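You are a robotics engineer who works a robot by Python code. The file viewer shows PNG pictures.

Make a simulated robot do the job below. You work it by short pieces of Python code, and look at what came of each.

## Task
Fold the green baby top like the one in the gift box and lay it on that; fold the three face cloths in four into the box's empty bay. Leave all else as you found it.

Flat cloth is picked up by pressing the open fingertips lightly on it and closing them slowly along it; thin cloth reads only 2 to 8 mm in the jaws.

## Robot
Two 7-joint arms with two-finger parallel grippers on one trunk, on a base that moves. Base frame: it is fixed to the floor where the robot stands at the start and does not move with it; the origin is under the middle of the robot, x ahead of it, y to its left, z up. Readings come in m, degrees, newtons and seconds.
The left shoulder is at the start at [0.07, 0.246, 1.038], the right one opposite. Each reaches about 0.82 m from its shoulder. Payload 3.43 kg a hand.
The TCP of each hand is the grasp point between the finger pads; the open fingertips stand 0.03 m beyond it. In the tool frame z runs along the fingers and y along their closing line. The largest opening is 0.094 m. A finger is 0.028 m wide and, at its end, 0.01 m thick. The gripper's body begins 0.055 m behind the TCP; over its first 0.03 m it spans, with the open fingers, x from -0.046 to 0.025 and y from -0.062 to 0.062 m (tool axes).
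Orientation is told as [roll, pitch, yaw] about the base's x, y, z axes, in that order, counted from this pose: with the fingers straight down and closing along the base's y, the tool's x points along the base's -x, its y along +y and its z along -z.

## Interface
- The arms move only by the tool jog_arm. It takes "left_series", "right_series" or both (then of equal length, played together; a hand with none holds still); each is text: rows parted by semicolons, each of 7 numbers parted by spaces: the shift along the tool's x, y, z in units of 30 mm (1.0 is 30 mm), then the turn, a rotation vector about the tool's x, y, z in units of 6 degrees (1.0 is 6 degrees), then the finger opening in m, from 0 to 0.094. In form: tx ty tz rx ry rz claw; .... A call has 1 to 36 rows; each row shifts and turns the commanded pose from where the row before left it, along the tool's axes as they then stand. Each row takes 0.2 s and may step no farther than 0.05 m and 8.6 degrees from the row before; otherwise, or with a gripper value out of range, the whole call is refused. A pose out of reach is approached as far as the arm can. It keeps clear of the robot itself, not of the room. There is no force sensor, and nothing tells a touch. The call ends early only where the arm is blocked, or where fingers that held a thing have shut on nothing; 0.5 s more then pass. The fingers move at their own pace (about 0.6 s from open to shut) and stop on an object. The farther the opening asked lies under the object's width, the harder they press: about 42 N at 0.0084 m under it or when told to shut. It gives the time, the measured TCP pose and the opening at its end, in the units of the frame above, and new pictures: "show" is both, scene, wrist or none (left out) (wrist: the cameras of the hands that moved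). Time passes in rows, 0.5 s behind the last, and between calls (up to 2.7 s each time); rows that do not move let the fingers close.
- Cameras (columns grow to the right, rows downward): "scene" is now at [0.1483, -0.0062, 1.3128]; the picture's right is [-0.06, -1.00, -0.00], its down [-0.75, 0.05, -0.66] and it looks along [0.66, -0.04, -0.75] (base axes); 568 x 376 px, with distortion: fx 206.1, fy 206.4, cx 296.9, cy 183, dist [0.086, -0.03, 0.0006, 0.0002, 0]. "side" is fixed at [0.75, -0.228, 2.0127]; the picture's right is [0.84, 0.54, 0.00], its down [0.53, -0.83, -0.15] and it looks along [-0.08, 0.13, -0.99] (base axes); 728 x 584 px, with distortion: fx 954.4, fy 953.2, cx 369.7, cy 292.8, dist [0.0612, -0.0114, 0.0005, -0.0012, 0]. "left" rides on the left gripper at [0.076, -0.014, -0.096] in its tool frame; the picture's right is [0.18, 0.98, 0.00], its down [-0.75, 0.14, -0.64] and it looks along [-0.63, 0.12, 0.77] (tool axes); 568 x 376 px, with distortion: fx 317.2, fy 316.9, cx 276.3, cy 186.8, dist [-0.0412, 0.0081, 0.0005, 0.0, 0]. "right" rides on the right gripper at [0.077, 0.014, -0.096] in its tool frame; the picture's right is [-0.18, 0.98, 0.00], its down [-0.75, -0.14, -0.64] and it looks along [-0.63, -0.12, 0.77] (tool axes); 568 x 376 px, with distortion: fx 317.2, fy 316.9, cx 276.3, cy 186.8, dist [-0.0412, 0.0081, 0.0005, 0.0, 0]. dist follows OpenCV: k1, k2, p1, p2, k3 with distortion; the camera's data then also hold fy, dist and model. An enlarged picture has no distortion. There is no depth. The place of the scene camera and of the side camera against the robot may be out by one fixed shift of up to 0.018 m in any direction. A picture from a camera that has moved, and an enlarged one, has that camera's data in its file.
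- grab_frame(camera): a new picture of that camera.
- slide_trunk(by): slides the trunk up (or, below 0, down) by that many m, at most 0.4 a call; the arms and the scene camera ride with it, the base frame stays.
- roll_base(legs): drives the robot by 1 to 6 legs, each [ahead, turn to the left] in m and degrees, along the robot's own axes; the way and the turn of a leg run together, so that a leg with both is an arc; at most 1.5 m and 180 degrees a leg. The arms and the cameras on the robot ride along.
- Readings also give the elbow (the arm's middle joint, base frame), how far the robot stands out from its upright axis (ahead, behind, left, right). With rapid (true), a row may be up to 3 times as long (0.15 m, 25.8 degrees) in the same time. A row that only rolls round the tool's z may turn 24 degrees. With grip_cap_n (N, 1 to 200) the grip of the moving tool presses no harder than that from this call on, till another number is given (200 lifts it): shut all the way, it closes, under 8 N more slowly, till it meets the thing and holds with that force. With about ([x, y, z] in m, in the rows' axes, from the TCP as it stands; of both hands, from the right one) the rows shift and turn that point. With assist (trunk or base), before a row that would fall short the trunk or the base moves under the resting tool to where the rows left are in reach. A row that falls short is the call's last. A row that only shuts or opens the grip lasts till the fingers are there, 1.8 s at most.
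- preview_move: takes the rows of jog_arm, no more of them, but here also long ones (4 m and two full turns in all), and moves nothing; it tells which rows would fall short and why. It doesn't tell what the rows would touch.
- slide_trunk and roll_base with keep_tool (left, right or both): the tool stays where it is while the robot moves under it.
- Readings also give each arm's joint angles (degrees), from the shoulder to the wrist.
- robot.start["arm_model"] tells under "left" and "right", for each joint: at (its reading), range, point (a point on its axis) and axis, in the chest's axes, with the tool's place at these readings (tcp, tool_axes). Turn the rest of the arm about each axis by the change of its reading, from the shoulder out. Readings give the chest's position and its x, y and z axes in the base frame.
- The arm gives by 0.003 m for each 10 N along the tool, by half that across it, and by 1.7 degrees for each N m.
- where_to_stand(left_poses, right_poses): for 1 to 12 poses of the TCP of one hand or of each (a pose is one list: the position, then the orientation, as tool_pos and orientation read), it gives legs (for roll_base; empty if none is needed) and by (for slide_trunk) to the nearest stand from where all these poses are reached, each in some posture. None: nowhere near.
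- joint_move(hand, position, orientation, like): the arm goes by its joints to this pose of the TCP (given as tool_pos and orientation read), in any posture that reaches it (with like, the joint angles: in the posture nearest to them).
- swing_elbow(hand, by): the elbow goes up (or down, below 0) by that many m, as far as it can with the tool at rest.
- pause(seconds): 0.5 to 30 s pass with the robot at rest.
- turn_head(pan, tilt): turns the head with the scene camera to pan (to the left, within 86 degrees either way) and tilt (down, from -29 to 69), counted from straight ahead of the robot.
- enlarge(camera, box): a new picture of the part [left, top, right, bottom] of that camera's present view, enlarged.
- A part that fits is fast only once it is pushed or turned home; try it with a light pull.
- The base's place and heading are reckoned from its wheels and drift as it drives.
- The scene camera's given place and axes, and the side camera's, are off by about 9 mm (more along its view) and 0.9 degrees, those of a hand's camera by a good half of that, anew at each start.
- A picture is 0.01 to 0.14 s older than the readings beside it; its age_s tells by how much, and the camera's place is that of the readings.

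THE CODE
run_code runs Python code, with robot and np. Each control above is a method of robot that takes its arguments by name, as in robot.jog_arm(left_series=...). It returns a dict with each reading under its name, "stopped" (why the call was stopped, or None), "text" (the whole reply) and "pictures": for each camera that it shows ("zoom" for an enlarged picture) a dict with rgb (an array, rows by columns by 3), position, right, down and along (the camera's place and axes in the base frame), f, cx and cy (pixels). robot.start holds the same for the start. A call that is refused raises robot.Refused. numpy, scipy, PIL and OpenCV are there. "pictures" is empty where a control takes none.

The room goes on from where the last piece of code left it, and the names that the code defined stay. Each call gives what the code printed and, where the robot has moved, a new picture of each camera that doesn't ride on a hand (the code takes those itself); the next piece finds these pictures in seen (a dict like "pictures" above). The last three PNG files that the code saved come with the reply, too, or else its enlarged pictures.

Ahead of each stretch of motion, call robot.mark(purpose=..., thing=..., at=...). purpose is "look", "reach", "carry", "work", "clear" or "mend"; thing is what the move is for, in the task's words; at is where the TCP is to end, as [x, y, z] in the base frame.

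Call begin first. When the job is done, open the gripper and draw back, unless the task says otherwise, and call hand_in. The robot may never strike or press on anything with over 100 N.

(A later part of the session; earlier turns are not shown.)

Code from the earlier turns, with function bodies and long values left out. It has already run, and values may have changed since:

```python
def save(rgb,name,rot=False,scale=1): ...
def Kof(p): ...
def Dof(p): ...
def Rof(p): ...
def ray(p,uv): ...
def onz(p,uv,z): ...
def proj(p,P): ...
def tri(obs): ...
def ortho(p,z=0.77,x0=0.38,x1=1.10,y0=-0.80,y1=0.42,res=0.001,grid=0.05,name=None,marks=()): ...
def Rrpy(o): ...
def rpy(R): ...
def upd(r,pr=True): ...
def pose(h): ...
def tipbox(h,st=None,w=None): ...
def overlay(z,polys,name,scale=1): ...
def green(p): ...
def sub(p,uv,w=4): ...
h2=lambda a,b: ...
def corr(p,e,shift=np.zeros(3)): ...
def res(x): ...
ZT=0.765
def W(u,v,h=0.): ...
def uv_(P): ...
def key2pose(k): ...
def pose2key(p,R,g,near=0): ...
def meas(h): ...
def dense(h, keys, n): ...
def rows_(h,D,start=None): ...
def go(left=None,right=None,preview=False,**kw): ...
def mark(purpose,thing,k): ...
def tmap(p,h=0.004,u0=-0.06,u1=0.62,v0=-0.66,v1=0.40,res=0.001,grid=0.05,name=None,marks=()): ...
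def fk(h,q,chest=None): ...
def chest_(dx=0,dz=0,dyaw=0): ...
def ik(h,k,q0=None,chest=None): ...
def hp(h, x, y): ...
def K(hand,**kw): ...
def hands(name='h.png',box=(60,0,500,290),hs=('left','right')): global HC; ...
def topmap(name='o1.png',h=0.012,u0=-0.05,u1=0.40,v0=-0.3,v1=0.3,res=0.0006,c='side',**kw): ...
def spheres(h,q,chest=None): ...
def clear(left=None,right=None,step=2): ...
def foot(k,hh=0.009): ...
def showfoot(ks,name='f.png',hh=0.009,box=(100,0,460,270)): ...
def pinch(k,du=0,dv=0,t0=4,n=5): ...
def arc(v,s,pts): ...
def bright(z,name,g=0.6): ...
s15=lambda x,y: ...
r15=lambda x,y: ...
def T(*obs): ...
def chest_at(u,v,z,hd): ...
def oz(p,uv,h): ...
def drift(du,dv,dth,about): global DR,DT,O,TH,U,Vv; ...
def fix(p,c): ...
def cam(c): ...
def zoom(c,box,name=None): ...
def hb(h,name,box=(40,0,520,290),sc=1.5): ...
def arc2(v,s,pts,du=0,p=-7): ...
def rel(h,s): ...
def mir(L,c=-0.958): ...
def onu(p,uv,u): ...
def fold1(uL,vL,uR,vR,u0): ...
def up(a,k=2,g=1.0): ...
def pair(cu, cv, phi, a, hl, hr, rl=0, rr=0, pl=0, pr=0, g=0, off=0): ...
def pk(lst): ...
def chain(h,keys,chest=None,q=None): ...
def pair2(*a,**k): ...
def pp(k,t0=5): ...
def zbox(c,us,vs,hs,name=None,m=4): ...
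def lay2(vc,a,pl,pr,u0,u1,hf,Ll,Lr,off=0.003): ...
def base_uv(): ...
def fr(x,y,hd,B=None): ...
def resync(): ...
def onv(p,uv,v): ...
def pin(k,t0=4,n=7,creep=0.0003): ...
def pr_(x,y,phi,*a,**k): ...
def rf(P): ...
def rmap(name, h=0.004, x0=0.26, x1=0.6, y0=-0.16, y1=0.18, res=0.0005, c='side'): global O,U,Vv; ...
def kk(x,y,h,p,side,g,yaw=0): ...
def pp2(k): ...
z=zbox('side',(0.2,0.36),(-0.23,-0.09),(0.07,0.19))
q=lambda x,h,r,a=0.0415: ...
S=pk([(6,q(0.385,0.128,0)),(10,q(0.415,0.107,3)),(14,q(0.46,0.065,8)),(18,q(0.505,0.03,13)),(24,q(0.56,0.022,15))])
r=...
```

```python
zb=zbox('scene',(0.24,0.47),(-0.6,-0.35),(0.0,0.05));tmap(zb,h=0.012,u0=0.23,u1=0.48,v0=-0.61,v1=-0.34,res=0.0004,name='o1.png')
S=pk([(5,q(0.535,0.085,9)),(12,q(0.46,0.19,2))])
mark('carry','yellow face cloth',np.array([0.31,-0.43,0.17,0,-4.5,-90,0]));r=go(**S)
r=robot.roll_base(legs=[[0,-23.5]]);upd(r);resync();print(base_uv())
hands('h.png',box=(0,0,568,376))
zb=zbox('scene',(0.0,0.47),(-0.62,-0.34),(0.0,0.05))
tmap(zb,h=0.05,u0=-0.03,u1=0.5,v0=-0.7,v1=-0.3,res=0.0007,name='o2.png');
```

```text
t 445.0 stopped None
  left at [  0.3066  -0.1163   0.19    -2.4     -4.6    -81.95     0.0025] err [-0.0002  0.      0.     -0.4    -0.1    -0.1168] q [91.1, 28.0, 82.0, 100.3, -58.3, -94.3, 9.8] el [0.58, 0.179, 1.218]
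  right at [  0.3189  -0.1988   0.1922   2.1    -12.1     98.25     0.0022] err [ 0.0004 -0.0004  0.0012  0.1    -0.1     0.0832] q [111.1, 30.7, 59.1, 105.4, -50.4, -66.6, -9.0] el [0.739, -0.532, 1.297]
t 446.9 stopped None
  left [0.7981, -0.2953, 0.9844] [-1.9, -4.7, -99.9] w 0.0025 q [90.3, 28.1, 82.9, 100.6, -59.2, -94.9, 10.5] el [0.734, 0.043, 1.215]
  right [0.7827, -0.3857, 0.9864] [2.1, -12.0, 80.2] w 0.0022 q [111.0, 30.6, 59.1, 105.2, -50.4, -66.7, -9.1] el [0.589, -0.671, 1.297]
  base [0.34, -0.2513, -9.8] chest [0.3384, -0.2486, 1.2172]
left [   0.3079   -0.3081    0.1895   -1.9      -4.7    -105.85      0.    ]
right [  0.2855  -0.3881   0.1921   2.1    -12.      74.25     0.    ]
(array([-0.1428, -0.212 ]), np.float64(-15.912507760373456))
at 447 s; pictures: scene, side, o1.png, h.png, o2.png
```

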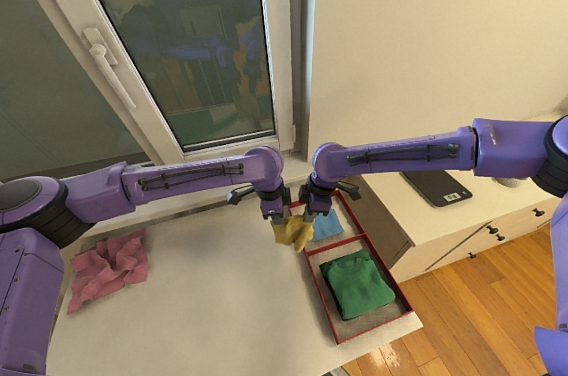

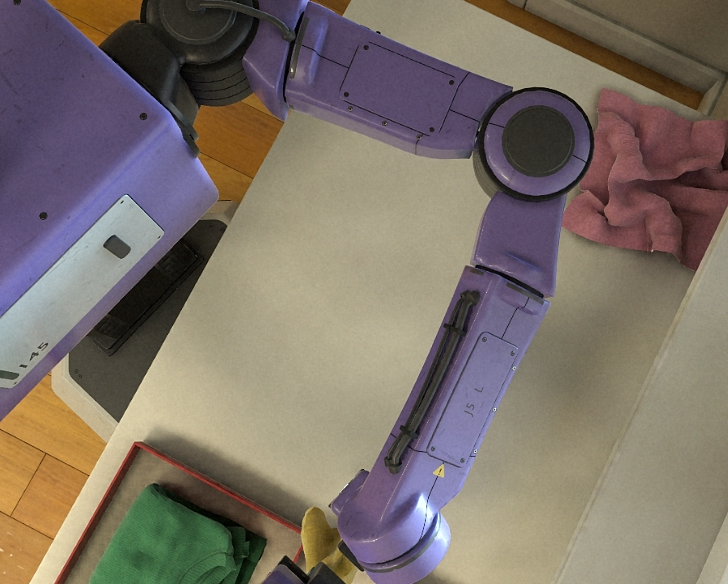

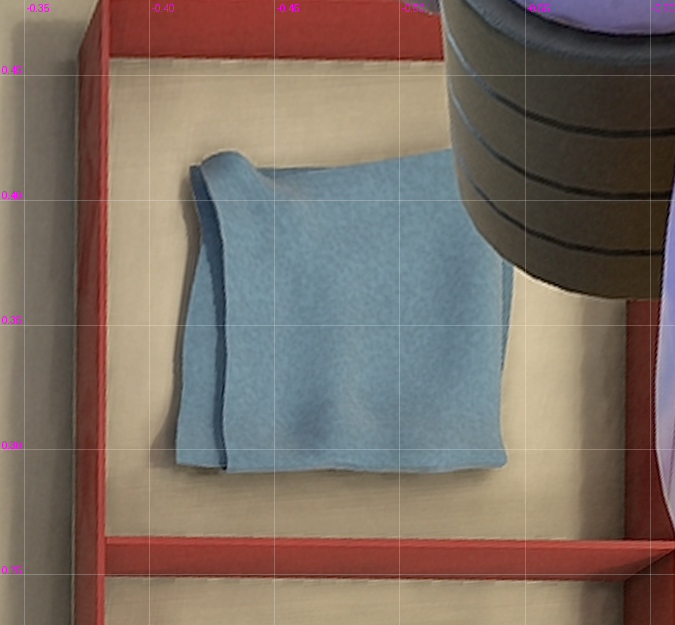

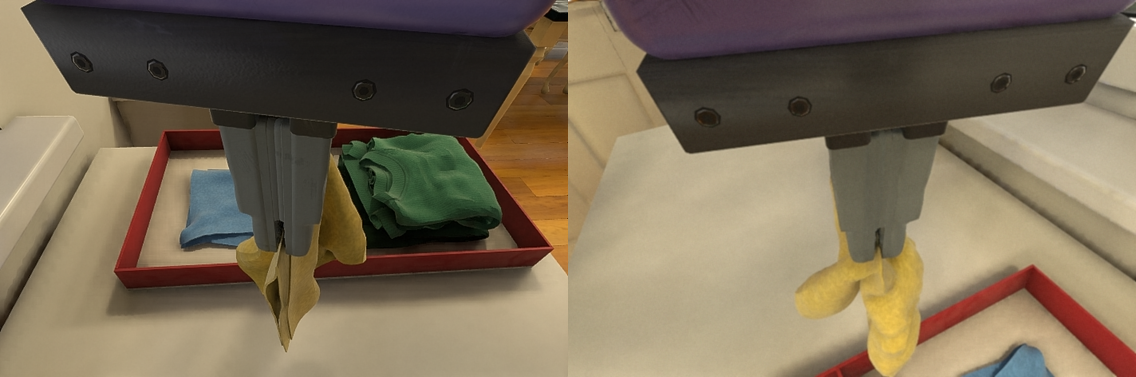

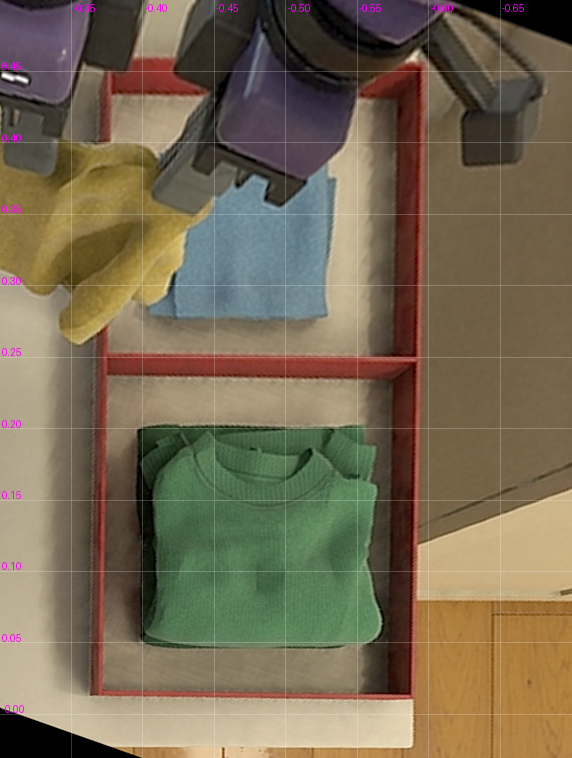

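```python
vc=-0.484
w=lambda u,h,r,a=0.0415,g=0:pair(u,vc,0,a,h,h+0.001,-r,r,-4.5,-12,g)
S=pk([(5,pair(0.287,-0.425,7,0.0415,0.19,0.191,0,0,-4.5,-12)),(10,w(0.274,0.17,0)),(14,w(0.276,0.137,0)),(18,w(0.31,0.12,3)),(22,w(0.357,0.08,8)),(26,w(0.398,0.045,13)),(30,w(0.416,0.033,15))])
r=go(**S,preview=True)
if 'every row' in r['text']:
    mark('carry','yellow face cloth',S['left'][-1][1]);r=go(**S)
    hands('h.png',box=(0,0,568,376));zbox('scene',(0.25,0.47),(-0.6,-0.36),(0.0,0.06),'o2.png')
```

```text
left max step [0.019 2.208]
right max step [0.019 2.064]
left hand would fall short: row 24, 25, 26, 27, 28, 29 (row 24: the arm is stretched; short by 0.007 m and 1.0 degrees; no clear posture reaches the last pose from here; it does with the base 0.1 m ahead and 0.0 to the left and the trunk moved by -0.15; with assist the robot looks for a place from which the rows are in reach)
right hand would fall short: row 26, 27, 28, 29 (row 26: the arm is stretched; short by 0.003 m and 0.0 degrees; the last pose is in reach with the trunk moved by -0.15 m; with assist the robot looks for a place from which the rows are in reach)
at 447 s; pictures: scene, side
```

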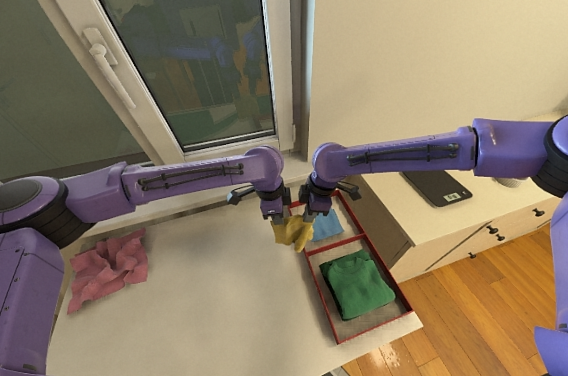

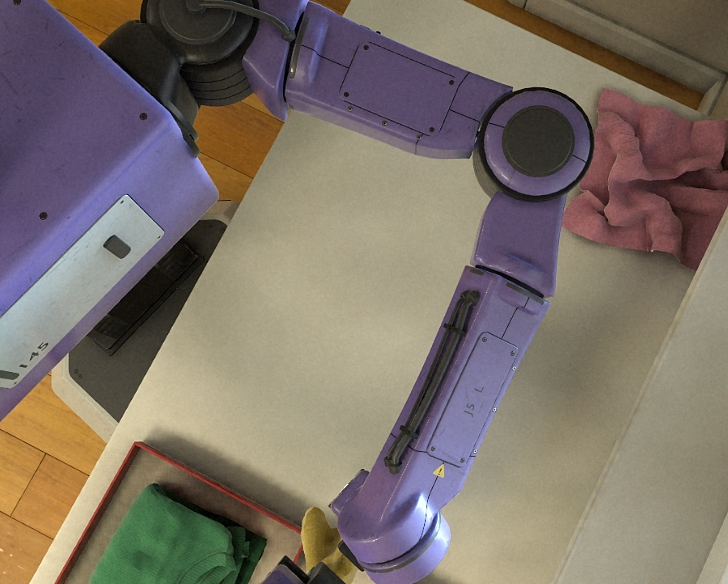

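```python
for dx,dz in[(0,0),(0,-0.06),(0,-0.1),(0.04,0),(0.04,-0.06)]:
    ch=chest_(dx,dz,0);o=[]
    for rr in(0,5,10):
        for i,h in enumerate(('left','right')):
            q_,e=ik(h,np.array(w(0.42,0.033,rr)[i],float),None,ch);o.append((rr,h[0],int(q_[1]),int(q_[3]),round(float(e),1)))
    print(dx,dz,o)
```

```text
0 0 [(0, 'l', -21, 10, 10.9), (0, 'r', 14, 39, 0.0), (5, 'l', -20, 10, 22.2), (5, 'r', 3, 18, 0.0), (10, 'l', -19, 10, 34.1), (10, 'r', 0, 10, 14.5)]
0 -0.06 [(0, 'l', -16, 23, 0.0), (0, 'r', 19, 50, 0.0), (5, 'l', -21, 10, 8.5), (5, 'r', 13, 38, 0.0), (10, 'l', -20, 10, 20.5), (10, 'r', 0, 11, 0.4)]
0 -0.1 [(0, 'l', -11, 32, 0.0), (0, 'r', 22, 54, 0.0), (5, 'l', -21, 11, 2.0), (5, 'r', 16, 44, 0.0), (10, 'l', -20, 10, 14.0), (10, 'r', 8, 28, 0.0)]
0.04 0 [(0, 'l', -8, 40, 0.0), (0, 'r', 23, 60, 0.0), (5, 'l', -13, 28, 0.0), (5, 'r', 19, 51, 0.0), (10, 'l', -21, 10, 5.4), (10, 'r', 13, 40, 0.0)]
0.04 -0.06 [(0, 'l', -3, 50, 0.0), (0, 'r', 27, 67, 0.0), (5, 'l', -6, 42, 0.0), (5, 'r', 23, 60, 0.0), (10, 'l', -10, 31, 0.0), (10, 'r', 18, 51, 0.0)]
at 447 s; pictures: none, as the robot has not moved
```

```python
z=zoom('side',(30,180,260,400),'o1.png');p=cam('side')
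def rfb(P,B,hd):
    f=np.radians(hd);d=np.array(P[:2])-B;return np.round([d@[np.cos(f),np.sin(f)],d@[-np.sin(f),np.cos(f)]],3)
for zz in(0.15,0.25,0.35,0.45):
    print(zz,[rfb(oz(p,c,zz-ZT),np.array([-0.2345,-0.198]),0) for c in[(145,227),(80,343)]],[rfb(oz(p,c,zz-ZT),*base_uv()) for c in[(203,262),(108,352)]])
print({k:(v if not isinstance(v,(dict,np.ndarray)) else '...') for k,v in robot.start.items() if k not in('text',)})
```

```text
0.15 [array([-0.074,  0.124]), array([-0.074, -0.133])] [array([-0.066,  0.114]), array([-0.075, -0.136])]
0.25 [array([-0.044,  0.116]), array([-0.043, -0.127])] [array([-0.041,  0.114]), array([-0.05 , -0.123])]
0.35 [array([-0.013,  0.108]), array([-0.013, -0.121])] [array([-0.017,  0.113]), array([-0.025, -0.11 ])]
0.45 [array([0.018, 0.1  ]), array([ 0.018, -0.115])] [array([0.008, 0.112]), array([ 0.   , -0.097])]
{'stopped': None, 'time': 0.0, 'left_tool_pos': [0.4396, 0.1396, 0.9465], 'left_orientation': [-0.3, 0.0, 0.2], 'left_gripper_width': 0.094, 'left_joint angles': [152.1, 26.0, 36.7, 112.7, -19.8, -75.1, 68.9], 'left_elbow': [0.217, 0.357, 1.2631], 'right_tool_pos': [0.3705, -0.2061, 0.9879], 'right_orientation': [-0.1, 0.0, 0.1], 'right_gripper_width': 0.094, 'right_joint angles': [150.1, 57.4, 52.7, 127.0, -24.2, -104.9, 91.2], 'right_elbow': [0.173, -0.478, 1.181], 'trunk travel left (down, up)': [-0.618, 0.222], 'robot x, y, heading': [-0.002, -0.0029, 0.2], 'stands out': [0.5, 0.27, 0.43, 0.55], 'chest position': [0.0001, -0.0001, 1.0378], 'chest axes': [[1.0, 0.0, -0.0001], [0.0, 1.0, 0.0001], [0.0001, -0.0001, 1.0]], 'head pan, tilt': [-3.5, 48.9], 'pictures': '...', 'arm_model': '...'}
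at 447 s; pictures: o1.png
```

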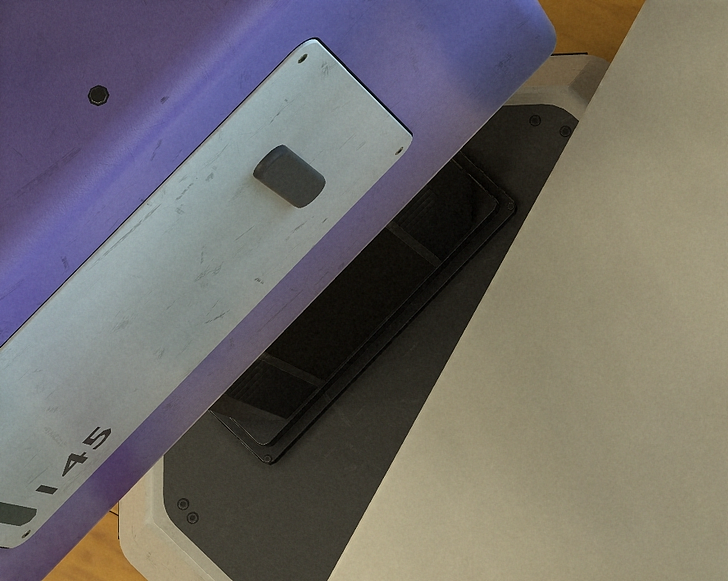

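```python
for zz in(0.85,0.95,1.05,1.15,1.25):
    print(zz,rfb(oz(p,(131,100),zz-ZT),np.array([-0.2345,-0.198]),0),rfb(oz(p,(190,122),zz-ZT),np.array([-0.1437,-0.212]),8.16),rfb(oz(p,(218,192),zz-ZT),*base_uv()),'R',rfb(oz(p,(75,425),zz-ZT),np.array([-0.1437,-0.212]),8.16))
print(robot.start['arm_model']['left']['point'][:2])
```

```text
0.85 [0.048 0.202] [0.066 0.217] [0.058 0.185] R [ 0.069 -0.176]
0.95 [0.086 0.182] [0.095 0.193] [0.087 0.178] R [ 0.097 -0.166]
1.05 [0.125 0.163] [0.124 0.168] [0.116 0.17 ] R [ 0.126 -0.157]
1.15 [0.164 0.143] [0.153 0.143] [0.145 0.163] R [ 0.154 -0.147]
1.25 [0.203 0.124] [0.182 0.119] [0.173 0.156] R [ 0.183 -0.138]
[[0.0699, 0.1772, 0.0001], [0.0699, 0.2464, 0.0001]]
at 447 s; pictures: none, as the robot has not moved
```

```python
mark('carry','yellow face cloth',np.array(w(0.416,0.033,7)[0]))
r=robot.roll_base(legs=[[0.047,0]]);upd(r);resync();print(base_uv())
zb=zbox('scene',(0.0,0.47),(-0.62,-0.34),(0.0,0.05))
tmap(zb,h=0.05,u0=-0.03,u1=0.5,v0=-0.7,v1=-0.3,res=0.0007,name='o2.png');
S=pk([(5,pair(0.30,-0.435,7,0.0415,0.19,0.191,0,0,-4.5,-12)),(10,w(0.274,0.17,0)),(14,w(0.276,0.137,0)),(18,w(0.31,0.12,2)),(22,w(0.357,0.08,5)),(26,w(0.398,0.045,7)),(30,w(0.416,0.033,7))])
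r=go(**S,preview=True)
```

```text
t 448.8 stopped None
  left [0.8442, -0.3046, 0.985] [-1.8, -4.6, -100.0] w 0.0025 q [90.3, 28.1, 82.9, 100.6, -59.3, -94.9, 10.6] el [0.781, 0.035, 1.215]
  right [0.8287, -0.3948, 0.9868] [2.0, -12.1, 80.2] w 0.0022 q [111.0, 30.6, 59.1, 105.3, -50.5, -66.6, -9.1] el [0.636, -0.68, 1.297]
  base [0.3847, -0.2572, -10.0] chest [0.3844, -0.2577, 1.2172]
left [   0.3529   -0.3221    0.1901   -1.8      -4.6    -105.95      0.    ]
right [  0.3304  -0.4019   0.1925   2.     -12.1     74.25     0.    ]
(array([-0.098 , -0.2258]), np.float64(-15.94171588731307))
left max step [0.021 2.224]
right max step [0.02  2.064]
every row is in reach
at 449 s; pictures: scene, side, o2.png
```

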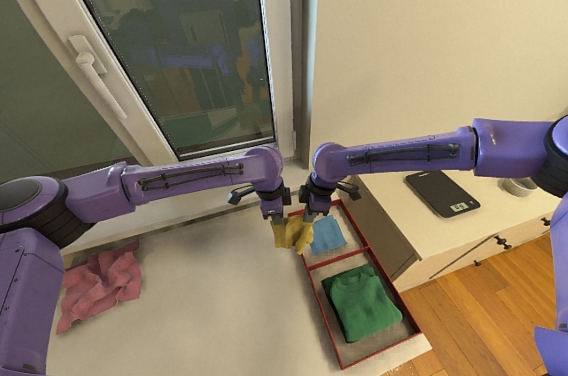

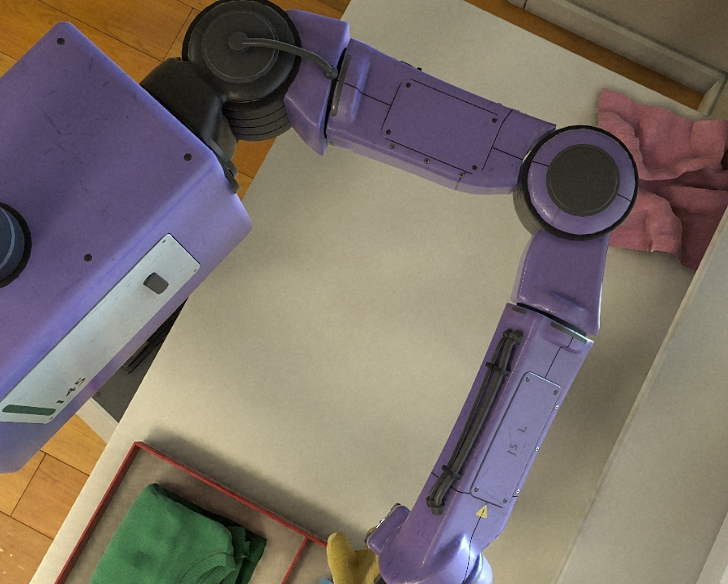

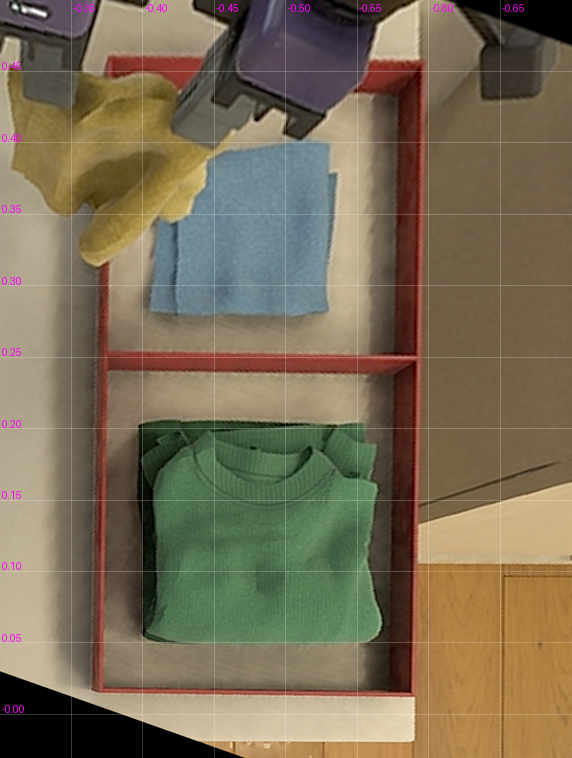

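```python
r=go(**S)
hands('h.png',box=(0,0,568,376));zbox('scene',(0.25,0.47),(-0.6,-0.36),(0.0,0.06),'o2.png');
```

```text
t 457.6 stopped None
  left at [  0.4158  -0.4426   0.0329  -6.8     -4.6    -89.95     0.0025] err [-0.0002 -0.0001 -0.0001  0.2    -0.1     0.05  ] q [71.6, -10.1, 80.2, 34.1, -62.3, -83.9, -6.3] el [0.743, -0.152, 1.124]
  right at [  0.416   -0.5256   0.0336   6.8    -11.9     89.85     0.0022] err [ 0.     -0.0001 -0.0004 -0.2     0.1    -0.15  ] q [83.0, 19.3, 60.8, 53.7, -39.5, -76.5, -59.3] el [0.673, -0.631, 1.169]
at 458 s; pictures: scene, side, h.png, o2.png
```

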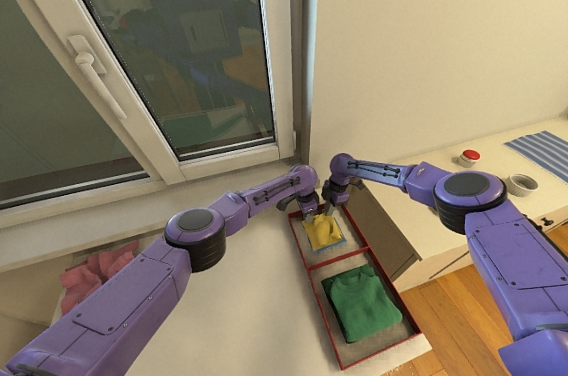

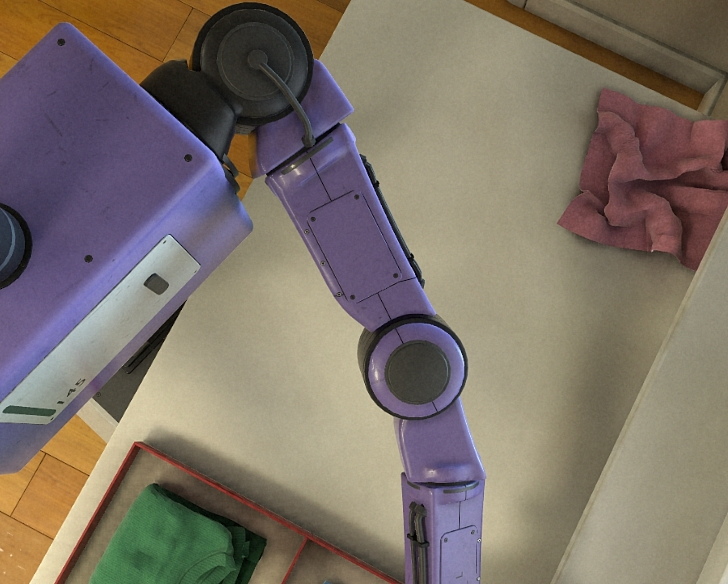

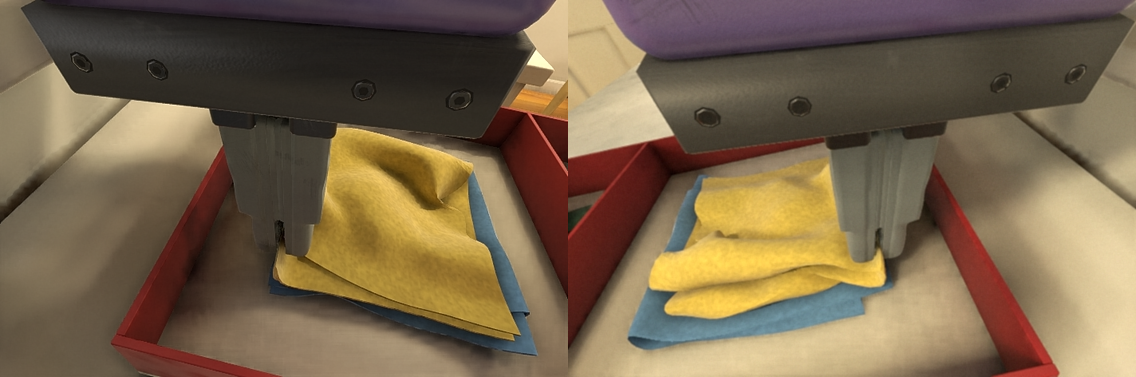

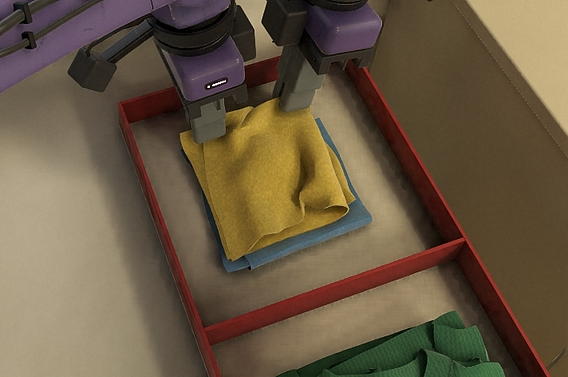

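```python
S=pk([(2,w(0.417,0.028,7)),(5,w(0.417,0.028,7,g=0.016)),(8,w(0.422,0.045,6,g=0.016))])
S['left']+=[(11,[0.41,-0.42,0.095,0,-4,-92,0.025]),(17,[0.36,-0.30,0.13,0,0,-100,0.04])];S['right']+=[(11,[0.41,-0.525,0.085,2,-8,90,0.025]),(17,[0.365,-0.525,0.085,0,-3,90,0.04])]
r=go(**S,preview=True)
if 'every row' in r['text']:
    mark('clear','yellow face cloth',S['left'][-1][1]);r=go(**S)
    hands('h.png',box=(0,0,568,376));zb=zbox('scene',(0.25,0.47),(-0.6,-0.36),(0.0,0.06),'o2.png');
```

```text
left max step [0.029 2.817]
right max step [0.018 2.385]
every row is in reach
t 462.2 stopped None
  left at [   0.3604   -0.2994    0.1297    0.2       0.     -100.05      0.0406] err [ 0.0004  0.0006 -0.0003  0.2    -0.     -0.05  ] q [88.4, 27.8, 75.2, 100.5, -68.3, -89.3, 15.8] el [0.781, 0.034, 1.204]
  right at [ 0.3654 -0.5252  0.0846  0.3    -3.     90.15    0.0408] err [ 0.0004 -0.0002 -0.0004  0.3    -0.      0.15  ] q [99.4, 31.1, 52.2, 88.2, -58.3, -66.0, -38.5] el [0.645, -0.685, 1.243]
at 462 s; pictures: scene, side, h.png, o2.png
```

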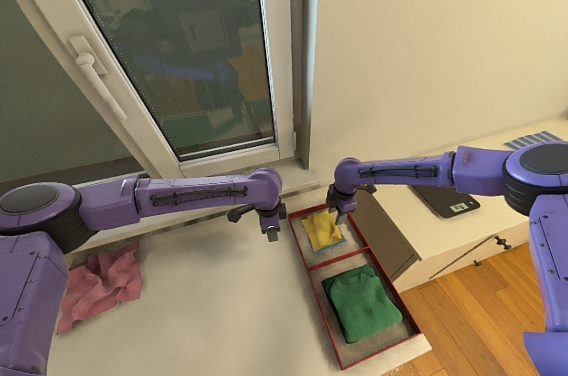

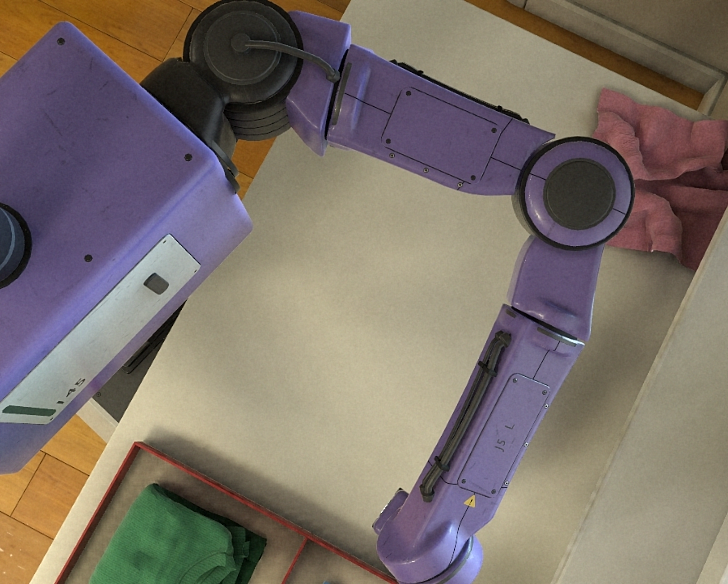

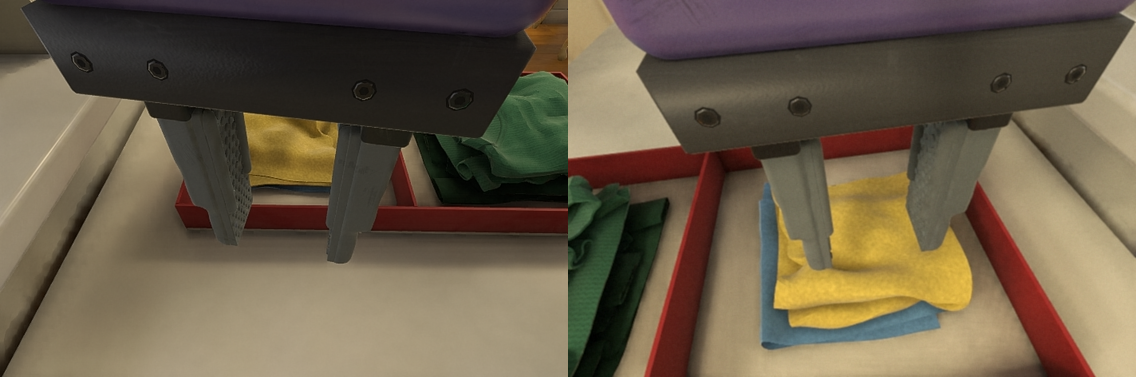

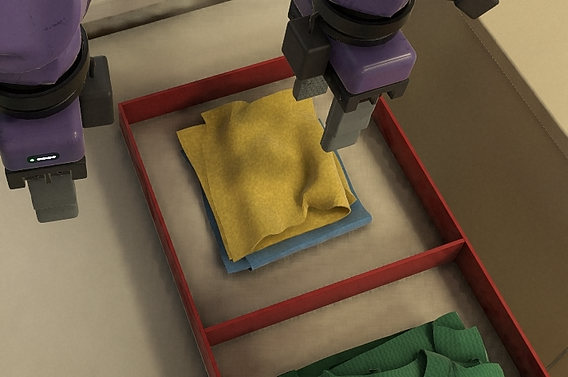

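```python
z1=zbox('scene',(0.28,0.44),(-0.56,-0.40),(0.0,0.04));save(up(z1['rgb'],1.8,0.8),'o2.png')
hands('h.png',box=(150,10,400,210),hs=('right',));save(up(HC['right']['rgb'],2,0.8)[::-1,::-1],'h.png')
```

```text
at 462 s; pictures: o2.png, h.png
```

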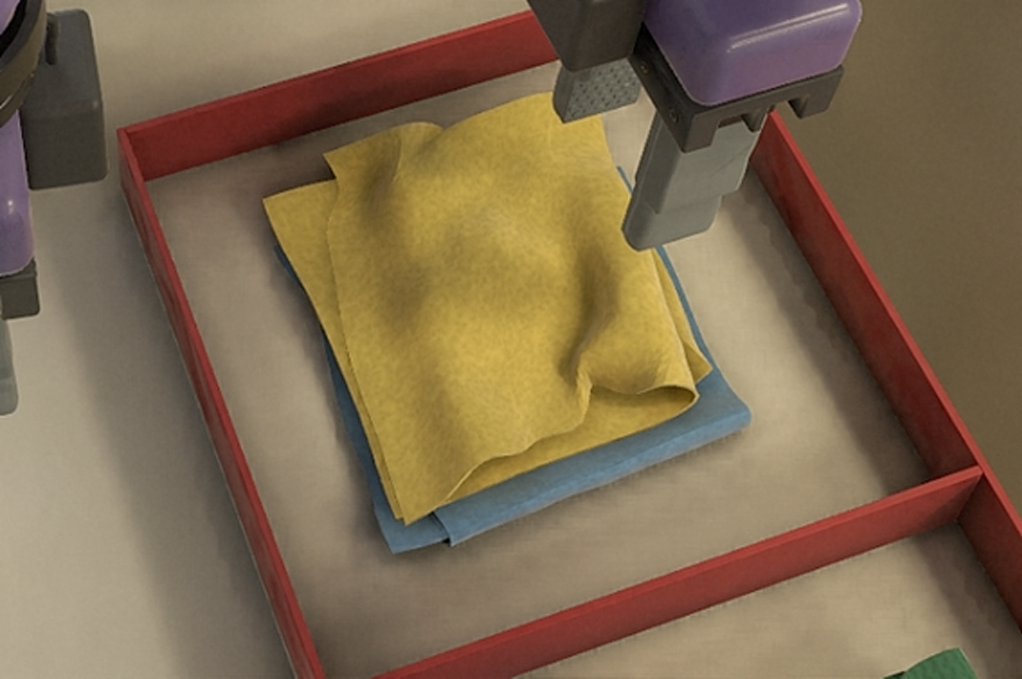

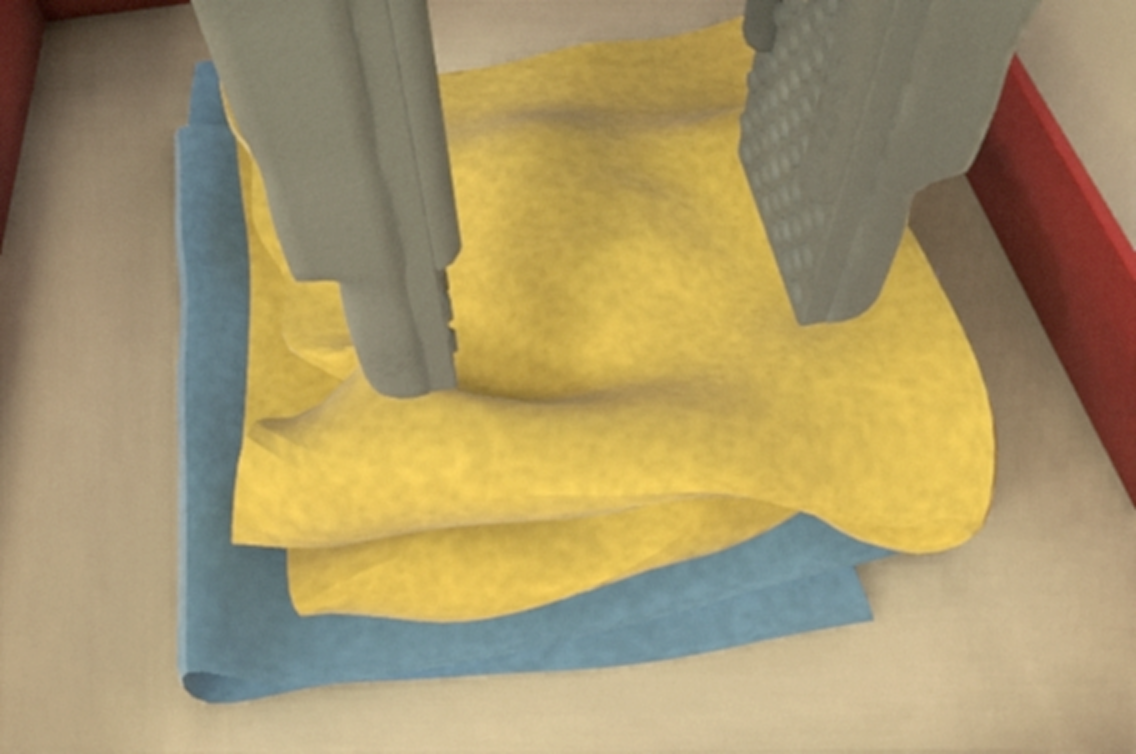

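```python
f=lambda a,b:T((z1,(a[0]/1.8,a[1]/1.8)),(HC['right'],hp('right',b[0]/2,b[1]/2)))
print('roll top',f((672,386),(252,430)));print('roll side',f((697,397),(233,542)));print('lower corner',f((711,372),(302,612)));print('blue corner',f((750,415),(190,690)));print('kink',f((588,388),(288,340)));print('blue left',f((452,546),(176,130)))
```

```text
roll top (array([ 0.3107, -0.5168,  0.0417]), [0.001, 0.001])
roll side (array([ 0.307 , -0.5277,  0.031 ]), [0.001, 0.001])
lower corner (array([ 0.3159, -0.5382,  0.0256]), [0.0007, 0.0007])
blue corner (array([ 0.2989, -0.5446,  0.0221]), [0.001, 0.001])
kink (array([ 0.3185, -0.495 ,  0.0347]), [0.0031, 0.0031])
blue left (array([ 0.2918, -0.4332,  0.0222]), [0.0001, 0.0001])
at 462 s; pictures: none, as the robot has not moved
```

```python
B=base_uv()[0]
for hd in(25,30,35,40):
  for dx,dz in[(0,0),(0,-0.08),(0.04,0),(0.04,-0.08)]:
    c=B+dx*np.array([np.cos(np.radians(hd)),np.sin(np.radians(hd))]);ch=chest_at(c[0],c[1],1.217+dz,hd);o=[]
    for h,k in(('left',[0.366,0.302,0.005,0,0,-87,0]),('right',[0.392,0.148,0.005,0,0,93,0])):
        q_,e=ik(h,np.array(k,float),[63,25,85,95,-90,-88,5] if h=='left' else [80,20,65,95,-85,-70,5],ch);o.append((h[0],int(q_[1]),int(q_[3]),round(float(e),1)))
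    print(hd,dx,dz,np.round(c,3),o)
zs=topmap('o1.png',0.004,0.30,0.56,0.09,0.38,0.0004)
```

```text
25 0 0 [-0.097 -0.226] [('l', 19, 31, 0.0), ('r', -21, 19, 56.9)]
25 0 -0.08 [-0.097 -0.226] [('l', 29, 49, 0.0), ('r', -21, 22, 38.6)]
25 0.04 0 [-0.061 -0.209] [('l', 33, 55, 0.0), ('r', -21, 23, 32.4)]
25 0.04 -0.08 [-0.061 -0.209] [('l', 39, 66, 0.0), ('r', -21, 26, 14.1)]
30 0 0 [-0.097 -0.226] [('l', 3, 10, 8.9), ('r', -21, 12, 37.9)]
30 0 -0.08 [-0.097 -0.226] [('l', 16, 34, 0.0), ('r', -21, 15, 18.4)]
30 0.04 0 [-0.062 -0.206] [('l', 21, 44, 0.0), ('r', -21, 16, 10.9)]
30 0.04 -0.08 [-0.062 -0.206] [('l', 28, 58, 0.0), ('r', -14, 33, 0.0)]
35 0 0 [-0.097 -0.226] [('l', -1, 10, 26.6), ('r', -18, 10, 20.1)]
35 0 -0.08 [-0.097 -0.226] [('l', -1, 10, 6.5), ('r', -18, 13, 0.1)]
35 0.04 0 [-0.064 -0.203] [('l', 7, 27, 0.0), ('r', -10, 31, 0.0)]
35 0.04 -0.08 [-0.064 -0.203] [('l', 17, 47, 0.0), ('r', -1, 49, 0.0)]
40 0 0 [-0.097 -0.226] [('l', -5, 10, 44.6), ('r', -14, 11, 2.3)]
40 0 -0.08 [-0.097 -0.226] [('l', -6, 10, 25.0), ('r', 0, 41, 0.0)]
40 0.04 0 [-0.066 -0.2  ] [('l', -6, 10, 13.0), ('r', 2, 47, 0.0)]
40 0.04 -0.08 [-0.066 -0.2  ] [('l', 2, 29, 0.0), ('r', 8, 60, 0.0)]
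at 462 s; pictures: o1.png
```

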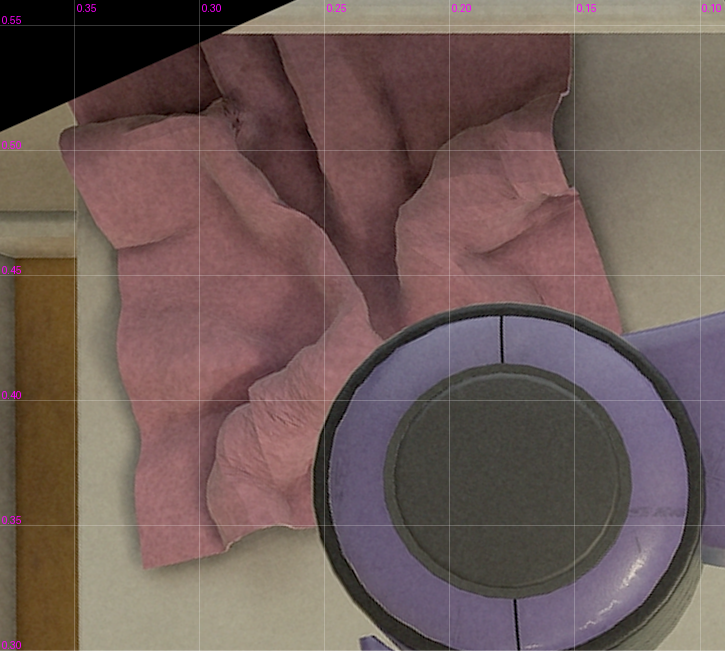

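```python
ch=chest_at(-0.091,-0.15,1.217,30)
for h,k in(('left',[0.366,0.302,0.005,0,0,-87,0]),('right',[0.392,0.148,0.005,0,0,93,0])):
    q_,e=ik(h,np.array(k,float),[63,25,85,95,-90,-88,5] if h=='left' else [80,20,65,95,-85,-70,5],ch);print(h,np.round(q_),e)
ch=chest_at(-0.091,-0.15,1.217,-23)
for k in(pair(0.43,-0.484,0,0.043,0.15,0.15,8,-8,-4.5,-10),pair(0.40,-0.484,0,0.043,0.11,0.11,10,-10,-4.5,-10),pair(0.30,-0.484,0,0.043,0.05,0.05,15,-15,-4.5,-10)):
    for i,h in enumerate(('left','right')):
        q_,e=ik(h,np.array(k[i],float),None,ch);print(h,np.round(q_),round(e,1))
S=dict(left=[(9,[0.385,-0.22,0.14,0,0,-118,0.04])],right=[(4,[0.355,-0.50,0.125,0,-2,82,0.04]),(9,[0.31,-0.405,0.14,0,0,62,0.04])])
r=go(**S,preview=True);clear(**S)
```

```text
left [ 65.  15.  96.  43. -82. -86. -63.] 0.007302942441984655
right [ 72.  -5.  74.  40. -69. -79.   8.] 0.0062301831682018
left [ 87.  -3.  79.  54. -68. -87.  18.] 0.0
right [ 96.  27.  64.  67. -47. -72. -60.] 0.0
left [ 84.  -3.  75.  60. -75. -83.  24.] 0.0
right [ 94.  33.  61.  77. -55. -62. -59.] 0.0
left [ 79.  -7.  69.  72. -89. -82.  46.] 0.0
right [ 95.  49.  51. 101. -81. -43. -49.] 0.0
left max step [0.013 2.765]
right max step [0.028 5.128]
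every row is in reach
clearance [0.105, 0.108, 0.095, 0.072, 0.067]
at 462 s; pictures: scene, side
```

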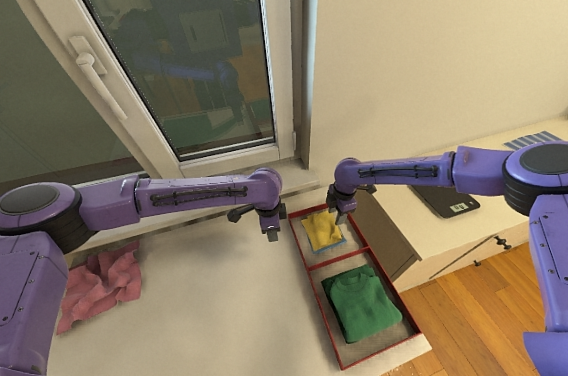

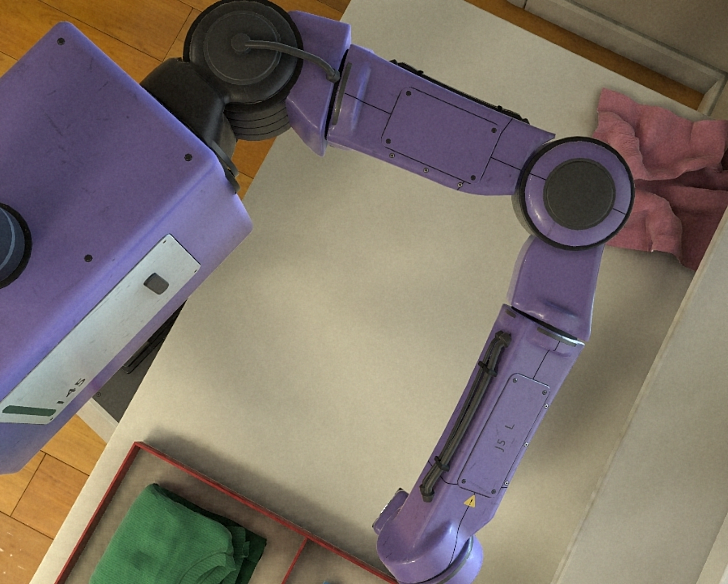

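```python
robot.mark(purpose='reach',thing='pink face cloth',at=[round(float(a),3) for a in key2pose([0.366,0.302,0.05,0,0,-87,0])[0]])
r=go(**S)
r=robot.roll_base(legs=[[-0.16,52],[0.188,-6]]);upd(r);resync();B,HD=base_uv();print(B,HD)
zs=topmap('o1.png',0.004,0.30,0.56,0.09,0.38,0.0004)
zy=zbox('scene',(0.3,0.58),(0.09,0.38),(0.0,0.03),'o2.png')
tmap(zy,h=0.004,u0=0.30,u1=0.56,v0=0.09,v1=0.38,res=0.0004,name='o3.png');
```

```text
t 464.6 stopped None
  left at [   0.3854   -0.2198    0.1394   -0.1      -0.2    -117.75      0.0406] err [ 0.0004  0.0002 -0.0006 -0.1    -0.2     0.25  ] q [87.3, 43.2, 77.8, 107.7, -68.6, -92.1, -9.0] el [0.755, 0.107, 1.201]
  right at [ 0.3105 -0.4055  0.1391  0.      0.2    61.95    0.0408] err [ 0.0005 -0.0005 -0.0009  0.      0.2    -0.05  ] q [113.9, 18.2, 49.0, 105.7, -56.1, -63.3, 12.8] el [0.661, -0.627, 1.315]
t 469.4 stopped None
  left [0.6654, 0.2102, 0.934] [-0.1, -0.2, -64.7] w 0.0406 q [87.5, 43.1, 77.6, 107.6, -68.6, -91.9, -9.1] el [0.364, 0.339, 1.202]
  right [0.769, 0.0386, 0.934] [0.0, 0.2, 115.2] w 0.0408 q [113.9, 18.2, 48.9, 105.6, -56.0, -63.2, 12.5] el [0.838, -0.229, 1.315]
  base [0.3809, -0.1797, 37.1] chest [0.3808, -0.1794, 1.2184]
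left [  0.23     0.2104   0.139   -0.1     -0.2    -70.65     0.04  ]
right [  0.3153   0.029    0.139    0.       0.2    109.25     0.04  ]
[-0.0935 -0.1475] 31.201807520844685
at 469 s; pictures: scene, side, o1.png, o2.png, o3.png
```

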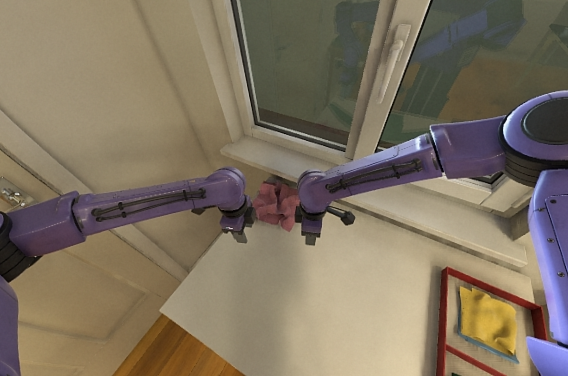

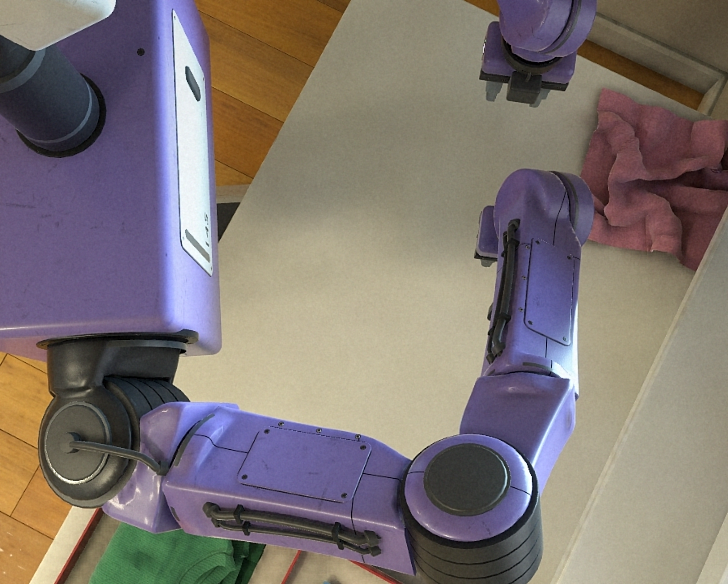

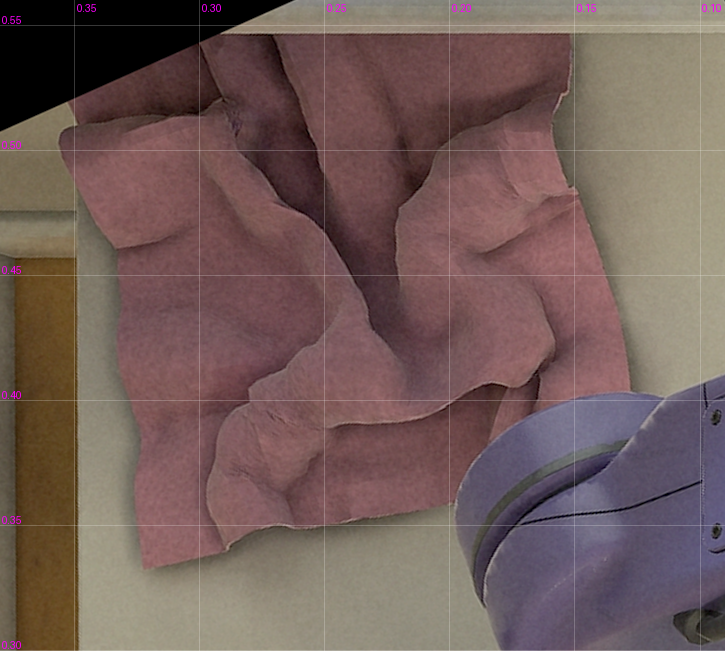

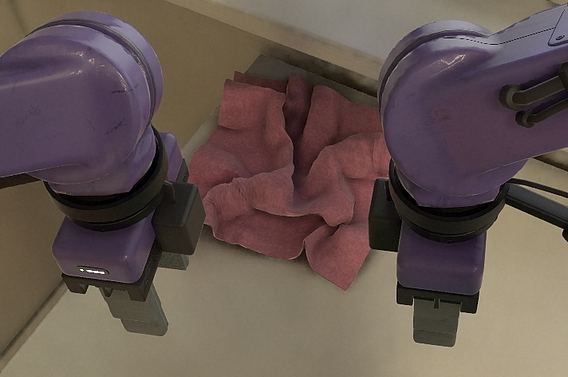

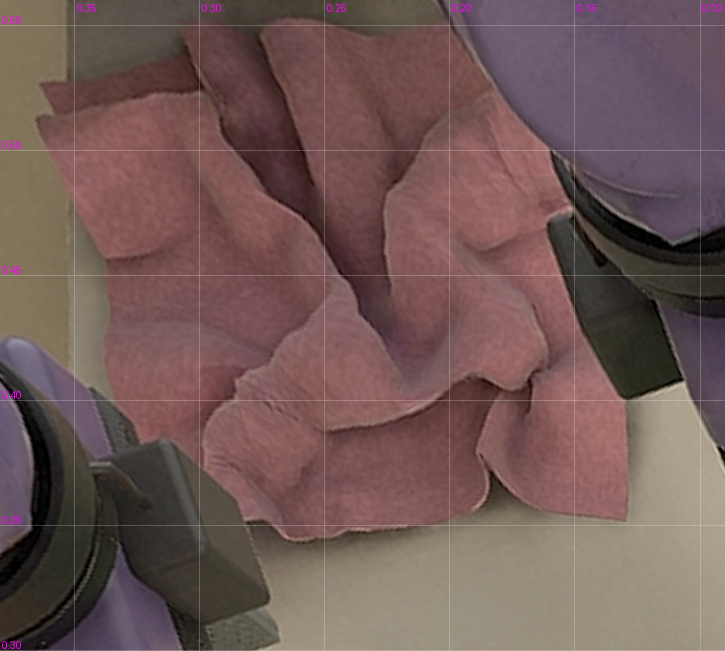

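```python
drift(-0.006,0.003,0,(0.36,0.2));B,HD=base_uv();print(B,HD)
kL=np.array([0.367,0.308,0.0046,0,0,-88,0.04]);kR=np.array([0.391,0.145,0.005,0,0,93,0.04])
a=kL.copy();a[2]=0.05;b=kR.copy();b[2]=0.05
S=dict(left=[(6,[0.32,0.278,0.11,0,0,-82,0.04]),(12,a)],right=[(6,[0.36,0.10,0.11,0,0,99,0.04]),(12,b)])
r=go(**S,preview=True);clear(**S)
if 'every row' in r['text']:
    mark('reach','pink face cloth',kL);r=go(**S)
    showfoot({'left':kL,'right':kR},hh=0.004,box=(140,0,420,185))
    z=zbox('scene',(0.32,0.43),(0.11,0.34),(0.0,0.03));save(up(z['rgb'],1.6,0.7),'o2.png')
```

```text
[-0.0875 -0.1505] 31.201807520844685
left max step [0.023 2.337]
right max step [0.018 2.104]
every row is in reach
clearance [0.062, 0.055, 0.049, 0.042, 0.035, 0.032]
t 472.4 stopped None
  left at [  0.3665   0.3083   0.0503  -0.2      0.     -87.75     0.0406] err [-0.0005  0.0003  0.0003 -0.2     0.      0.25  ] q [74.5, 17.4, 84.2, 48.8, -69.4, -86.3, -60.9] el [0.47, 0.271, 1.139]
  right at [ 0.3901  0.145   0.0501 -0.1     0.     93.25    0.0408] err [-0.0009 -0.      0.0001 -0.1     0.      0.25  ] q [90.1, -3.7, 50.1, 54.8, -45.4, -68.6, 7.9] el [0.789, -0.127, 1.199]
at 472 s; pictures: scene, side, f.png, o2.png
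```

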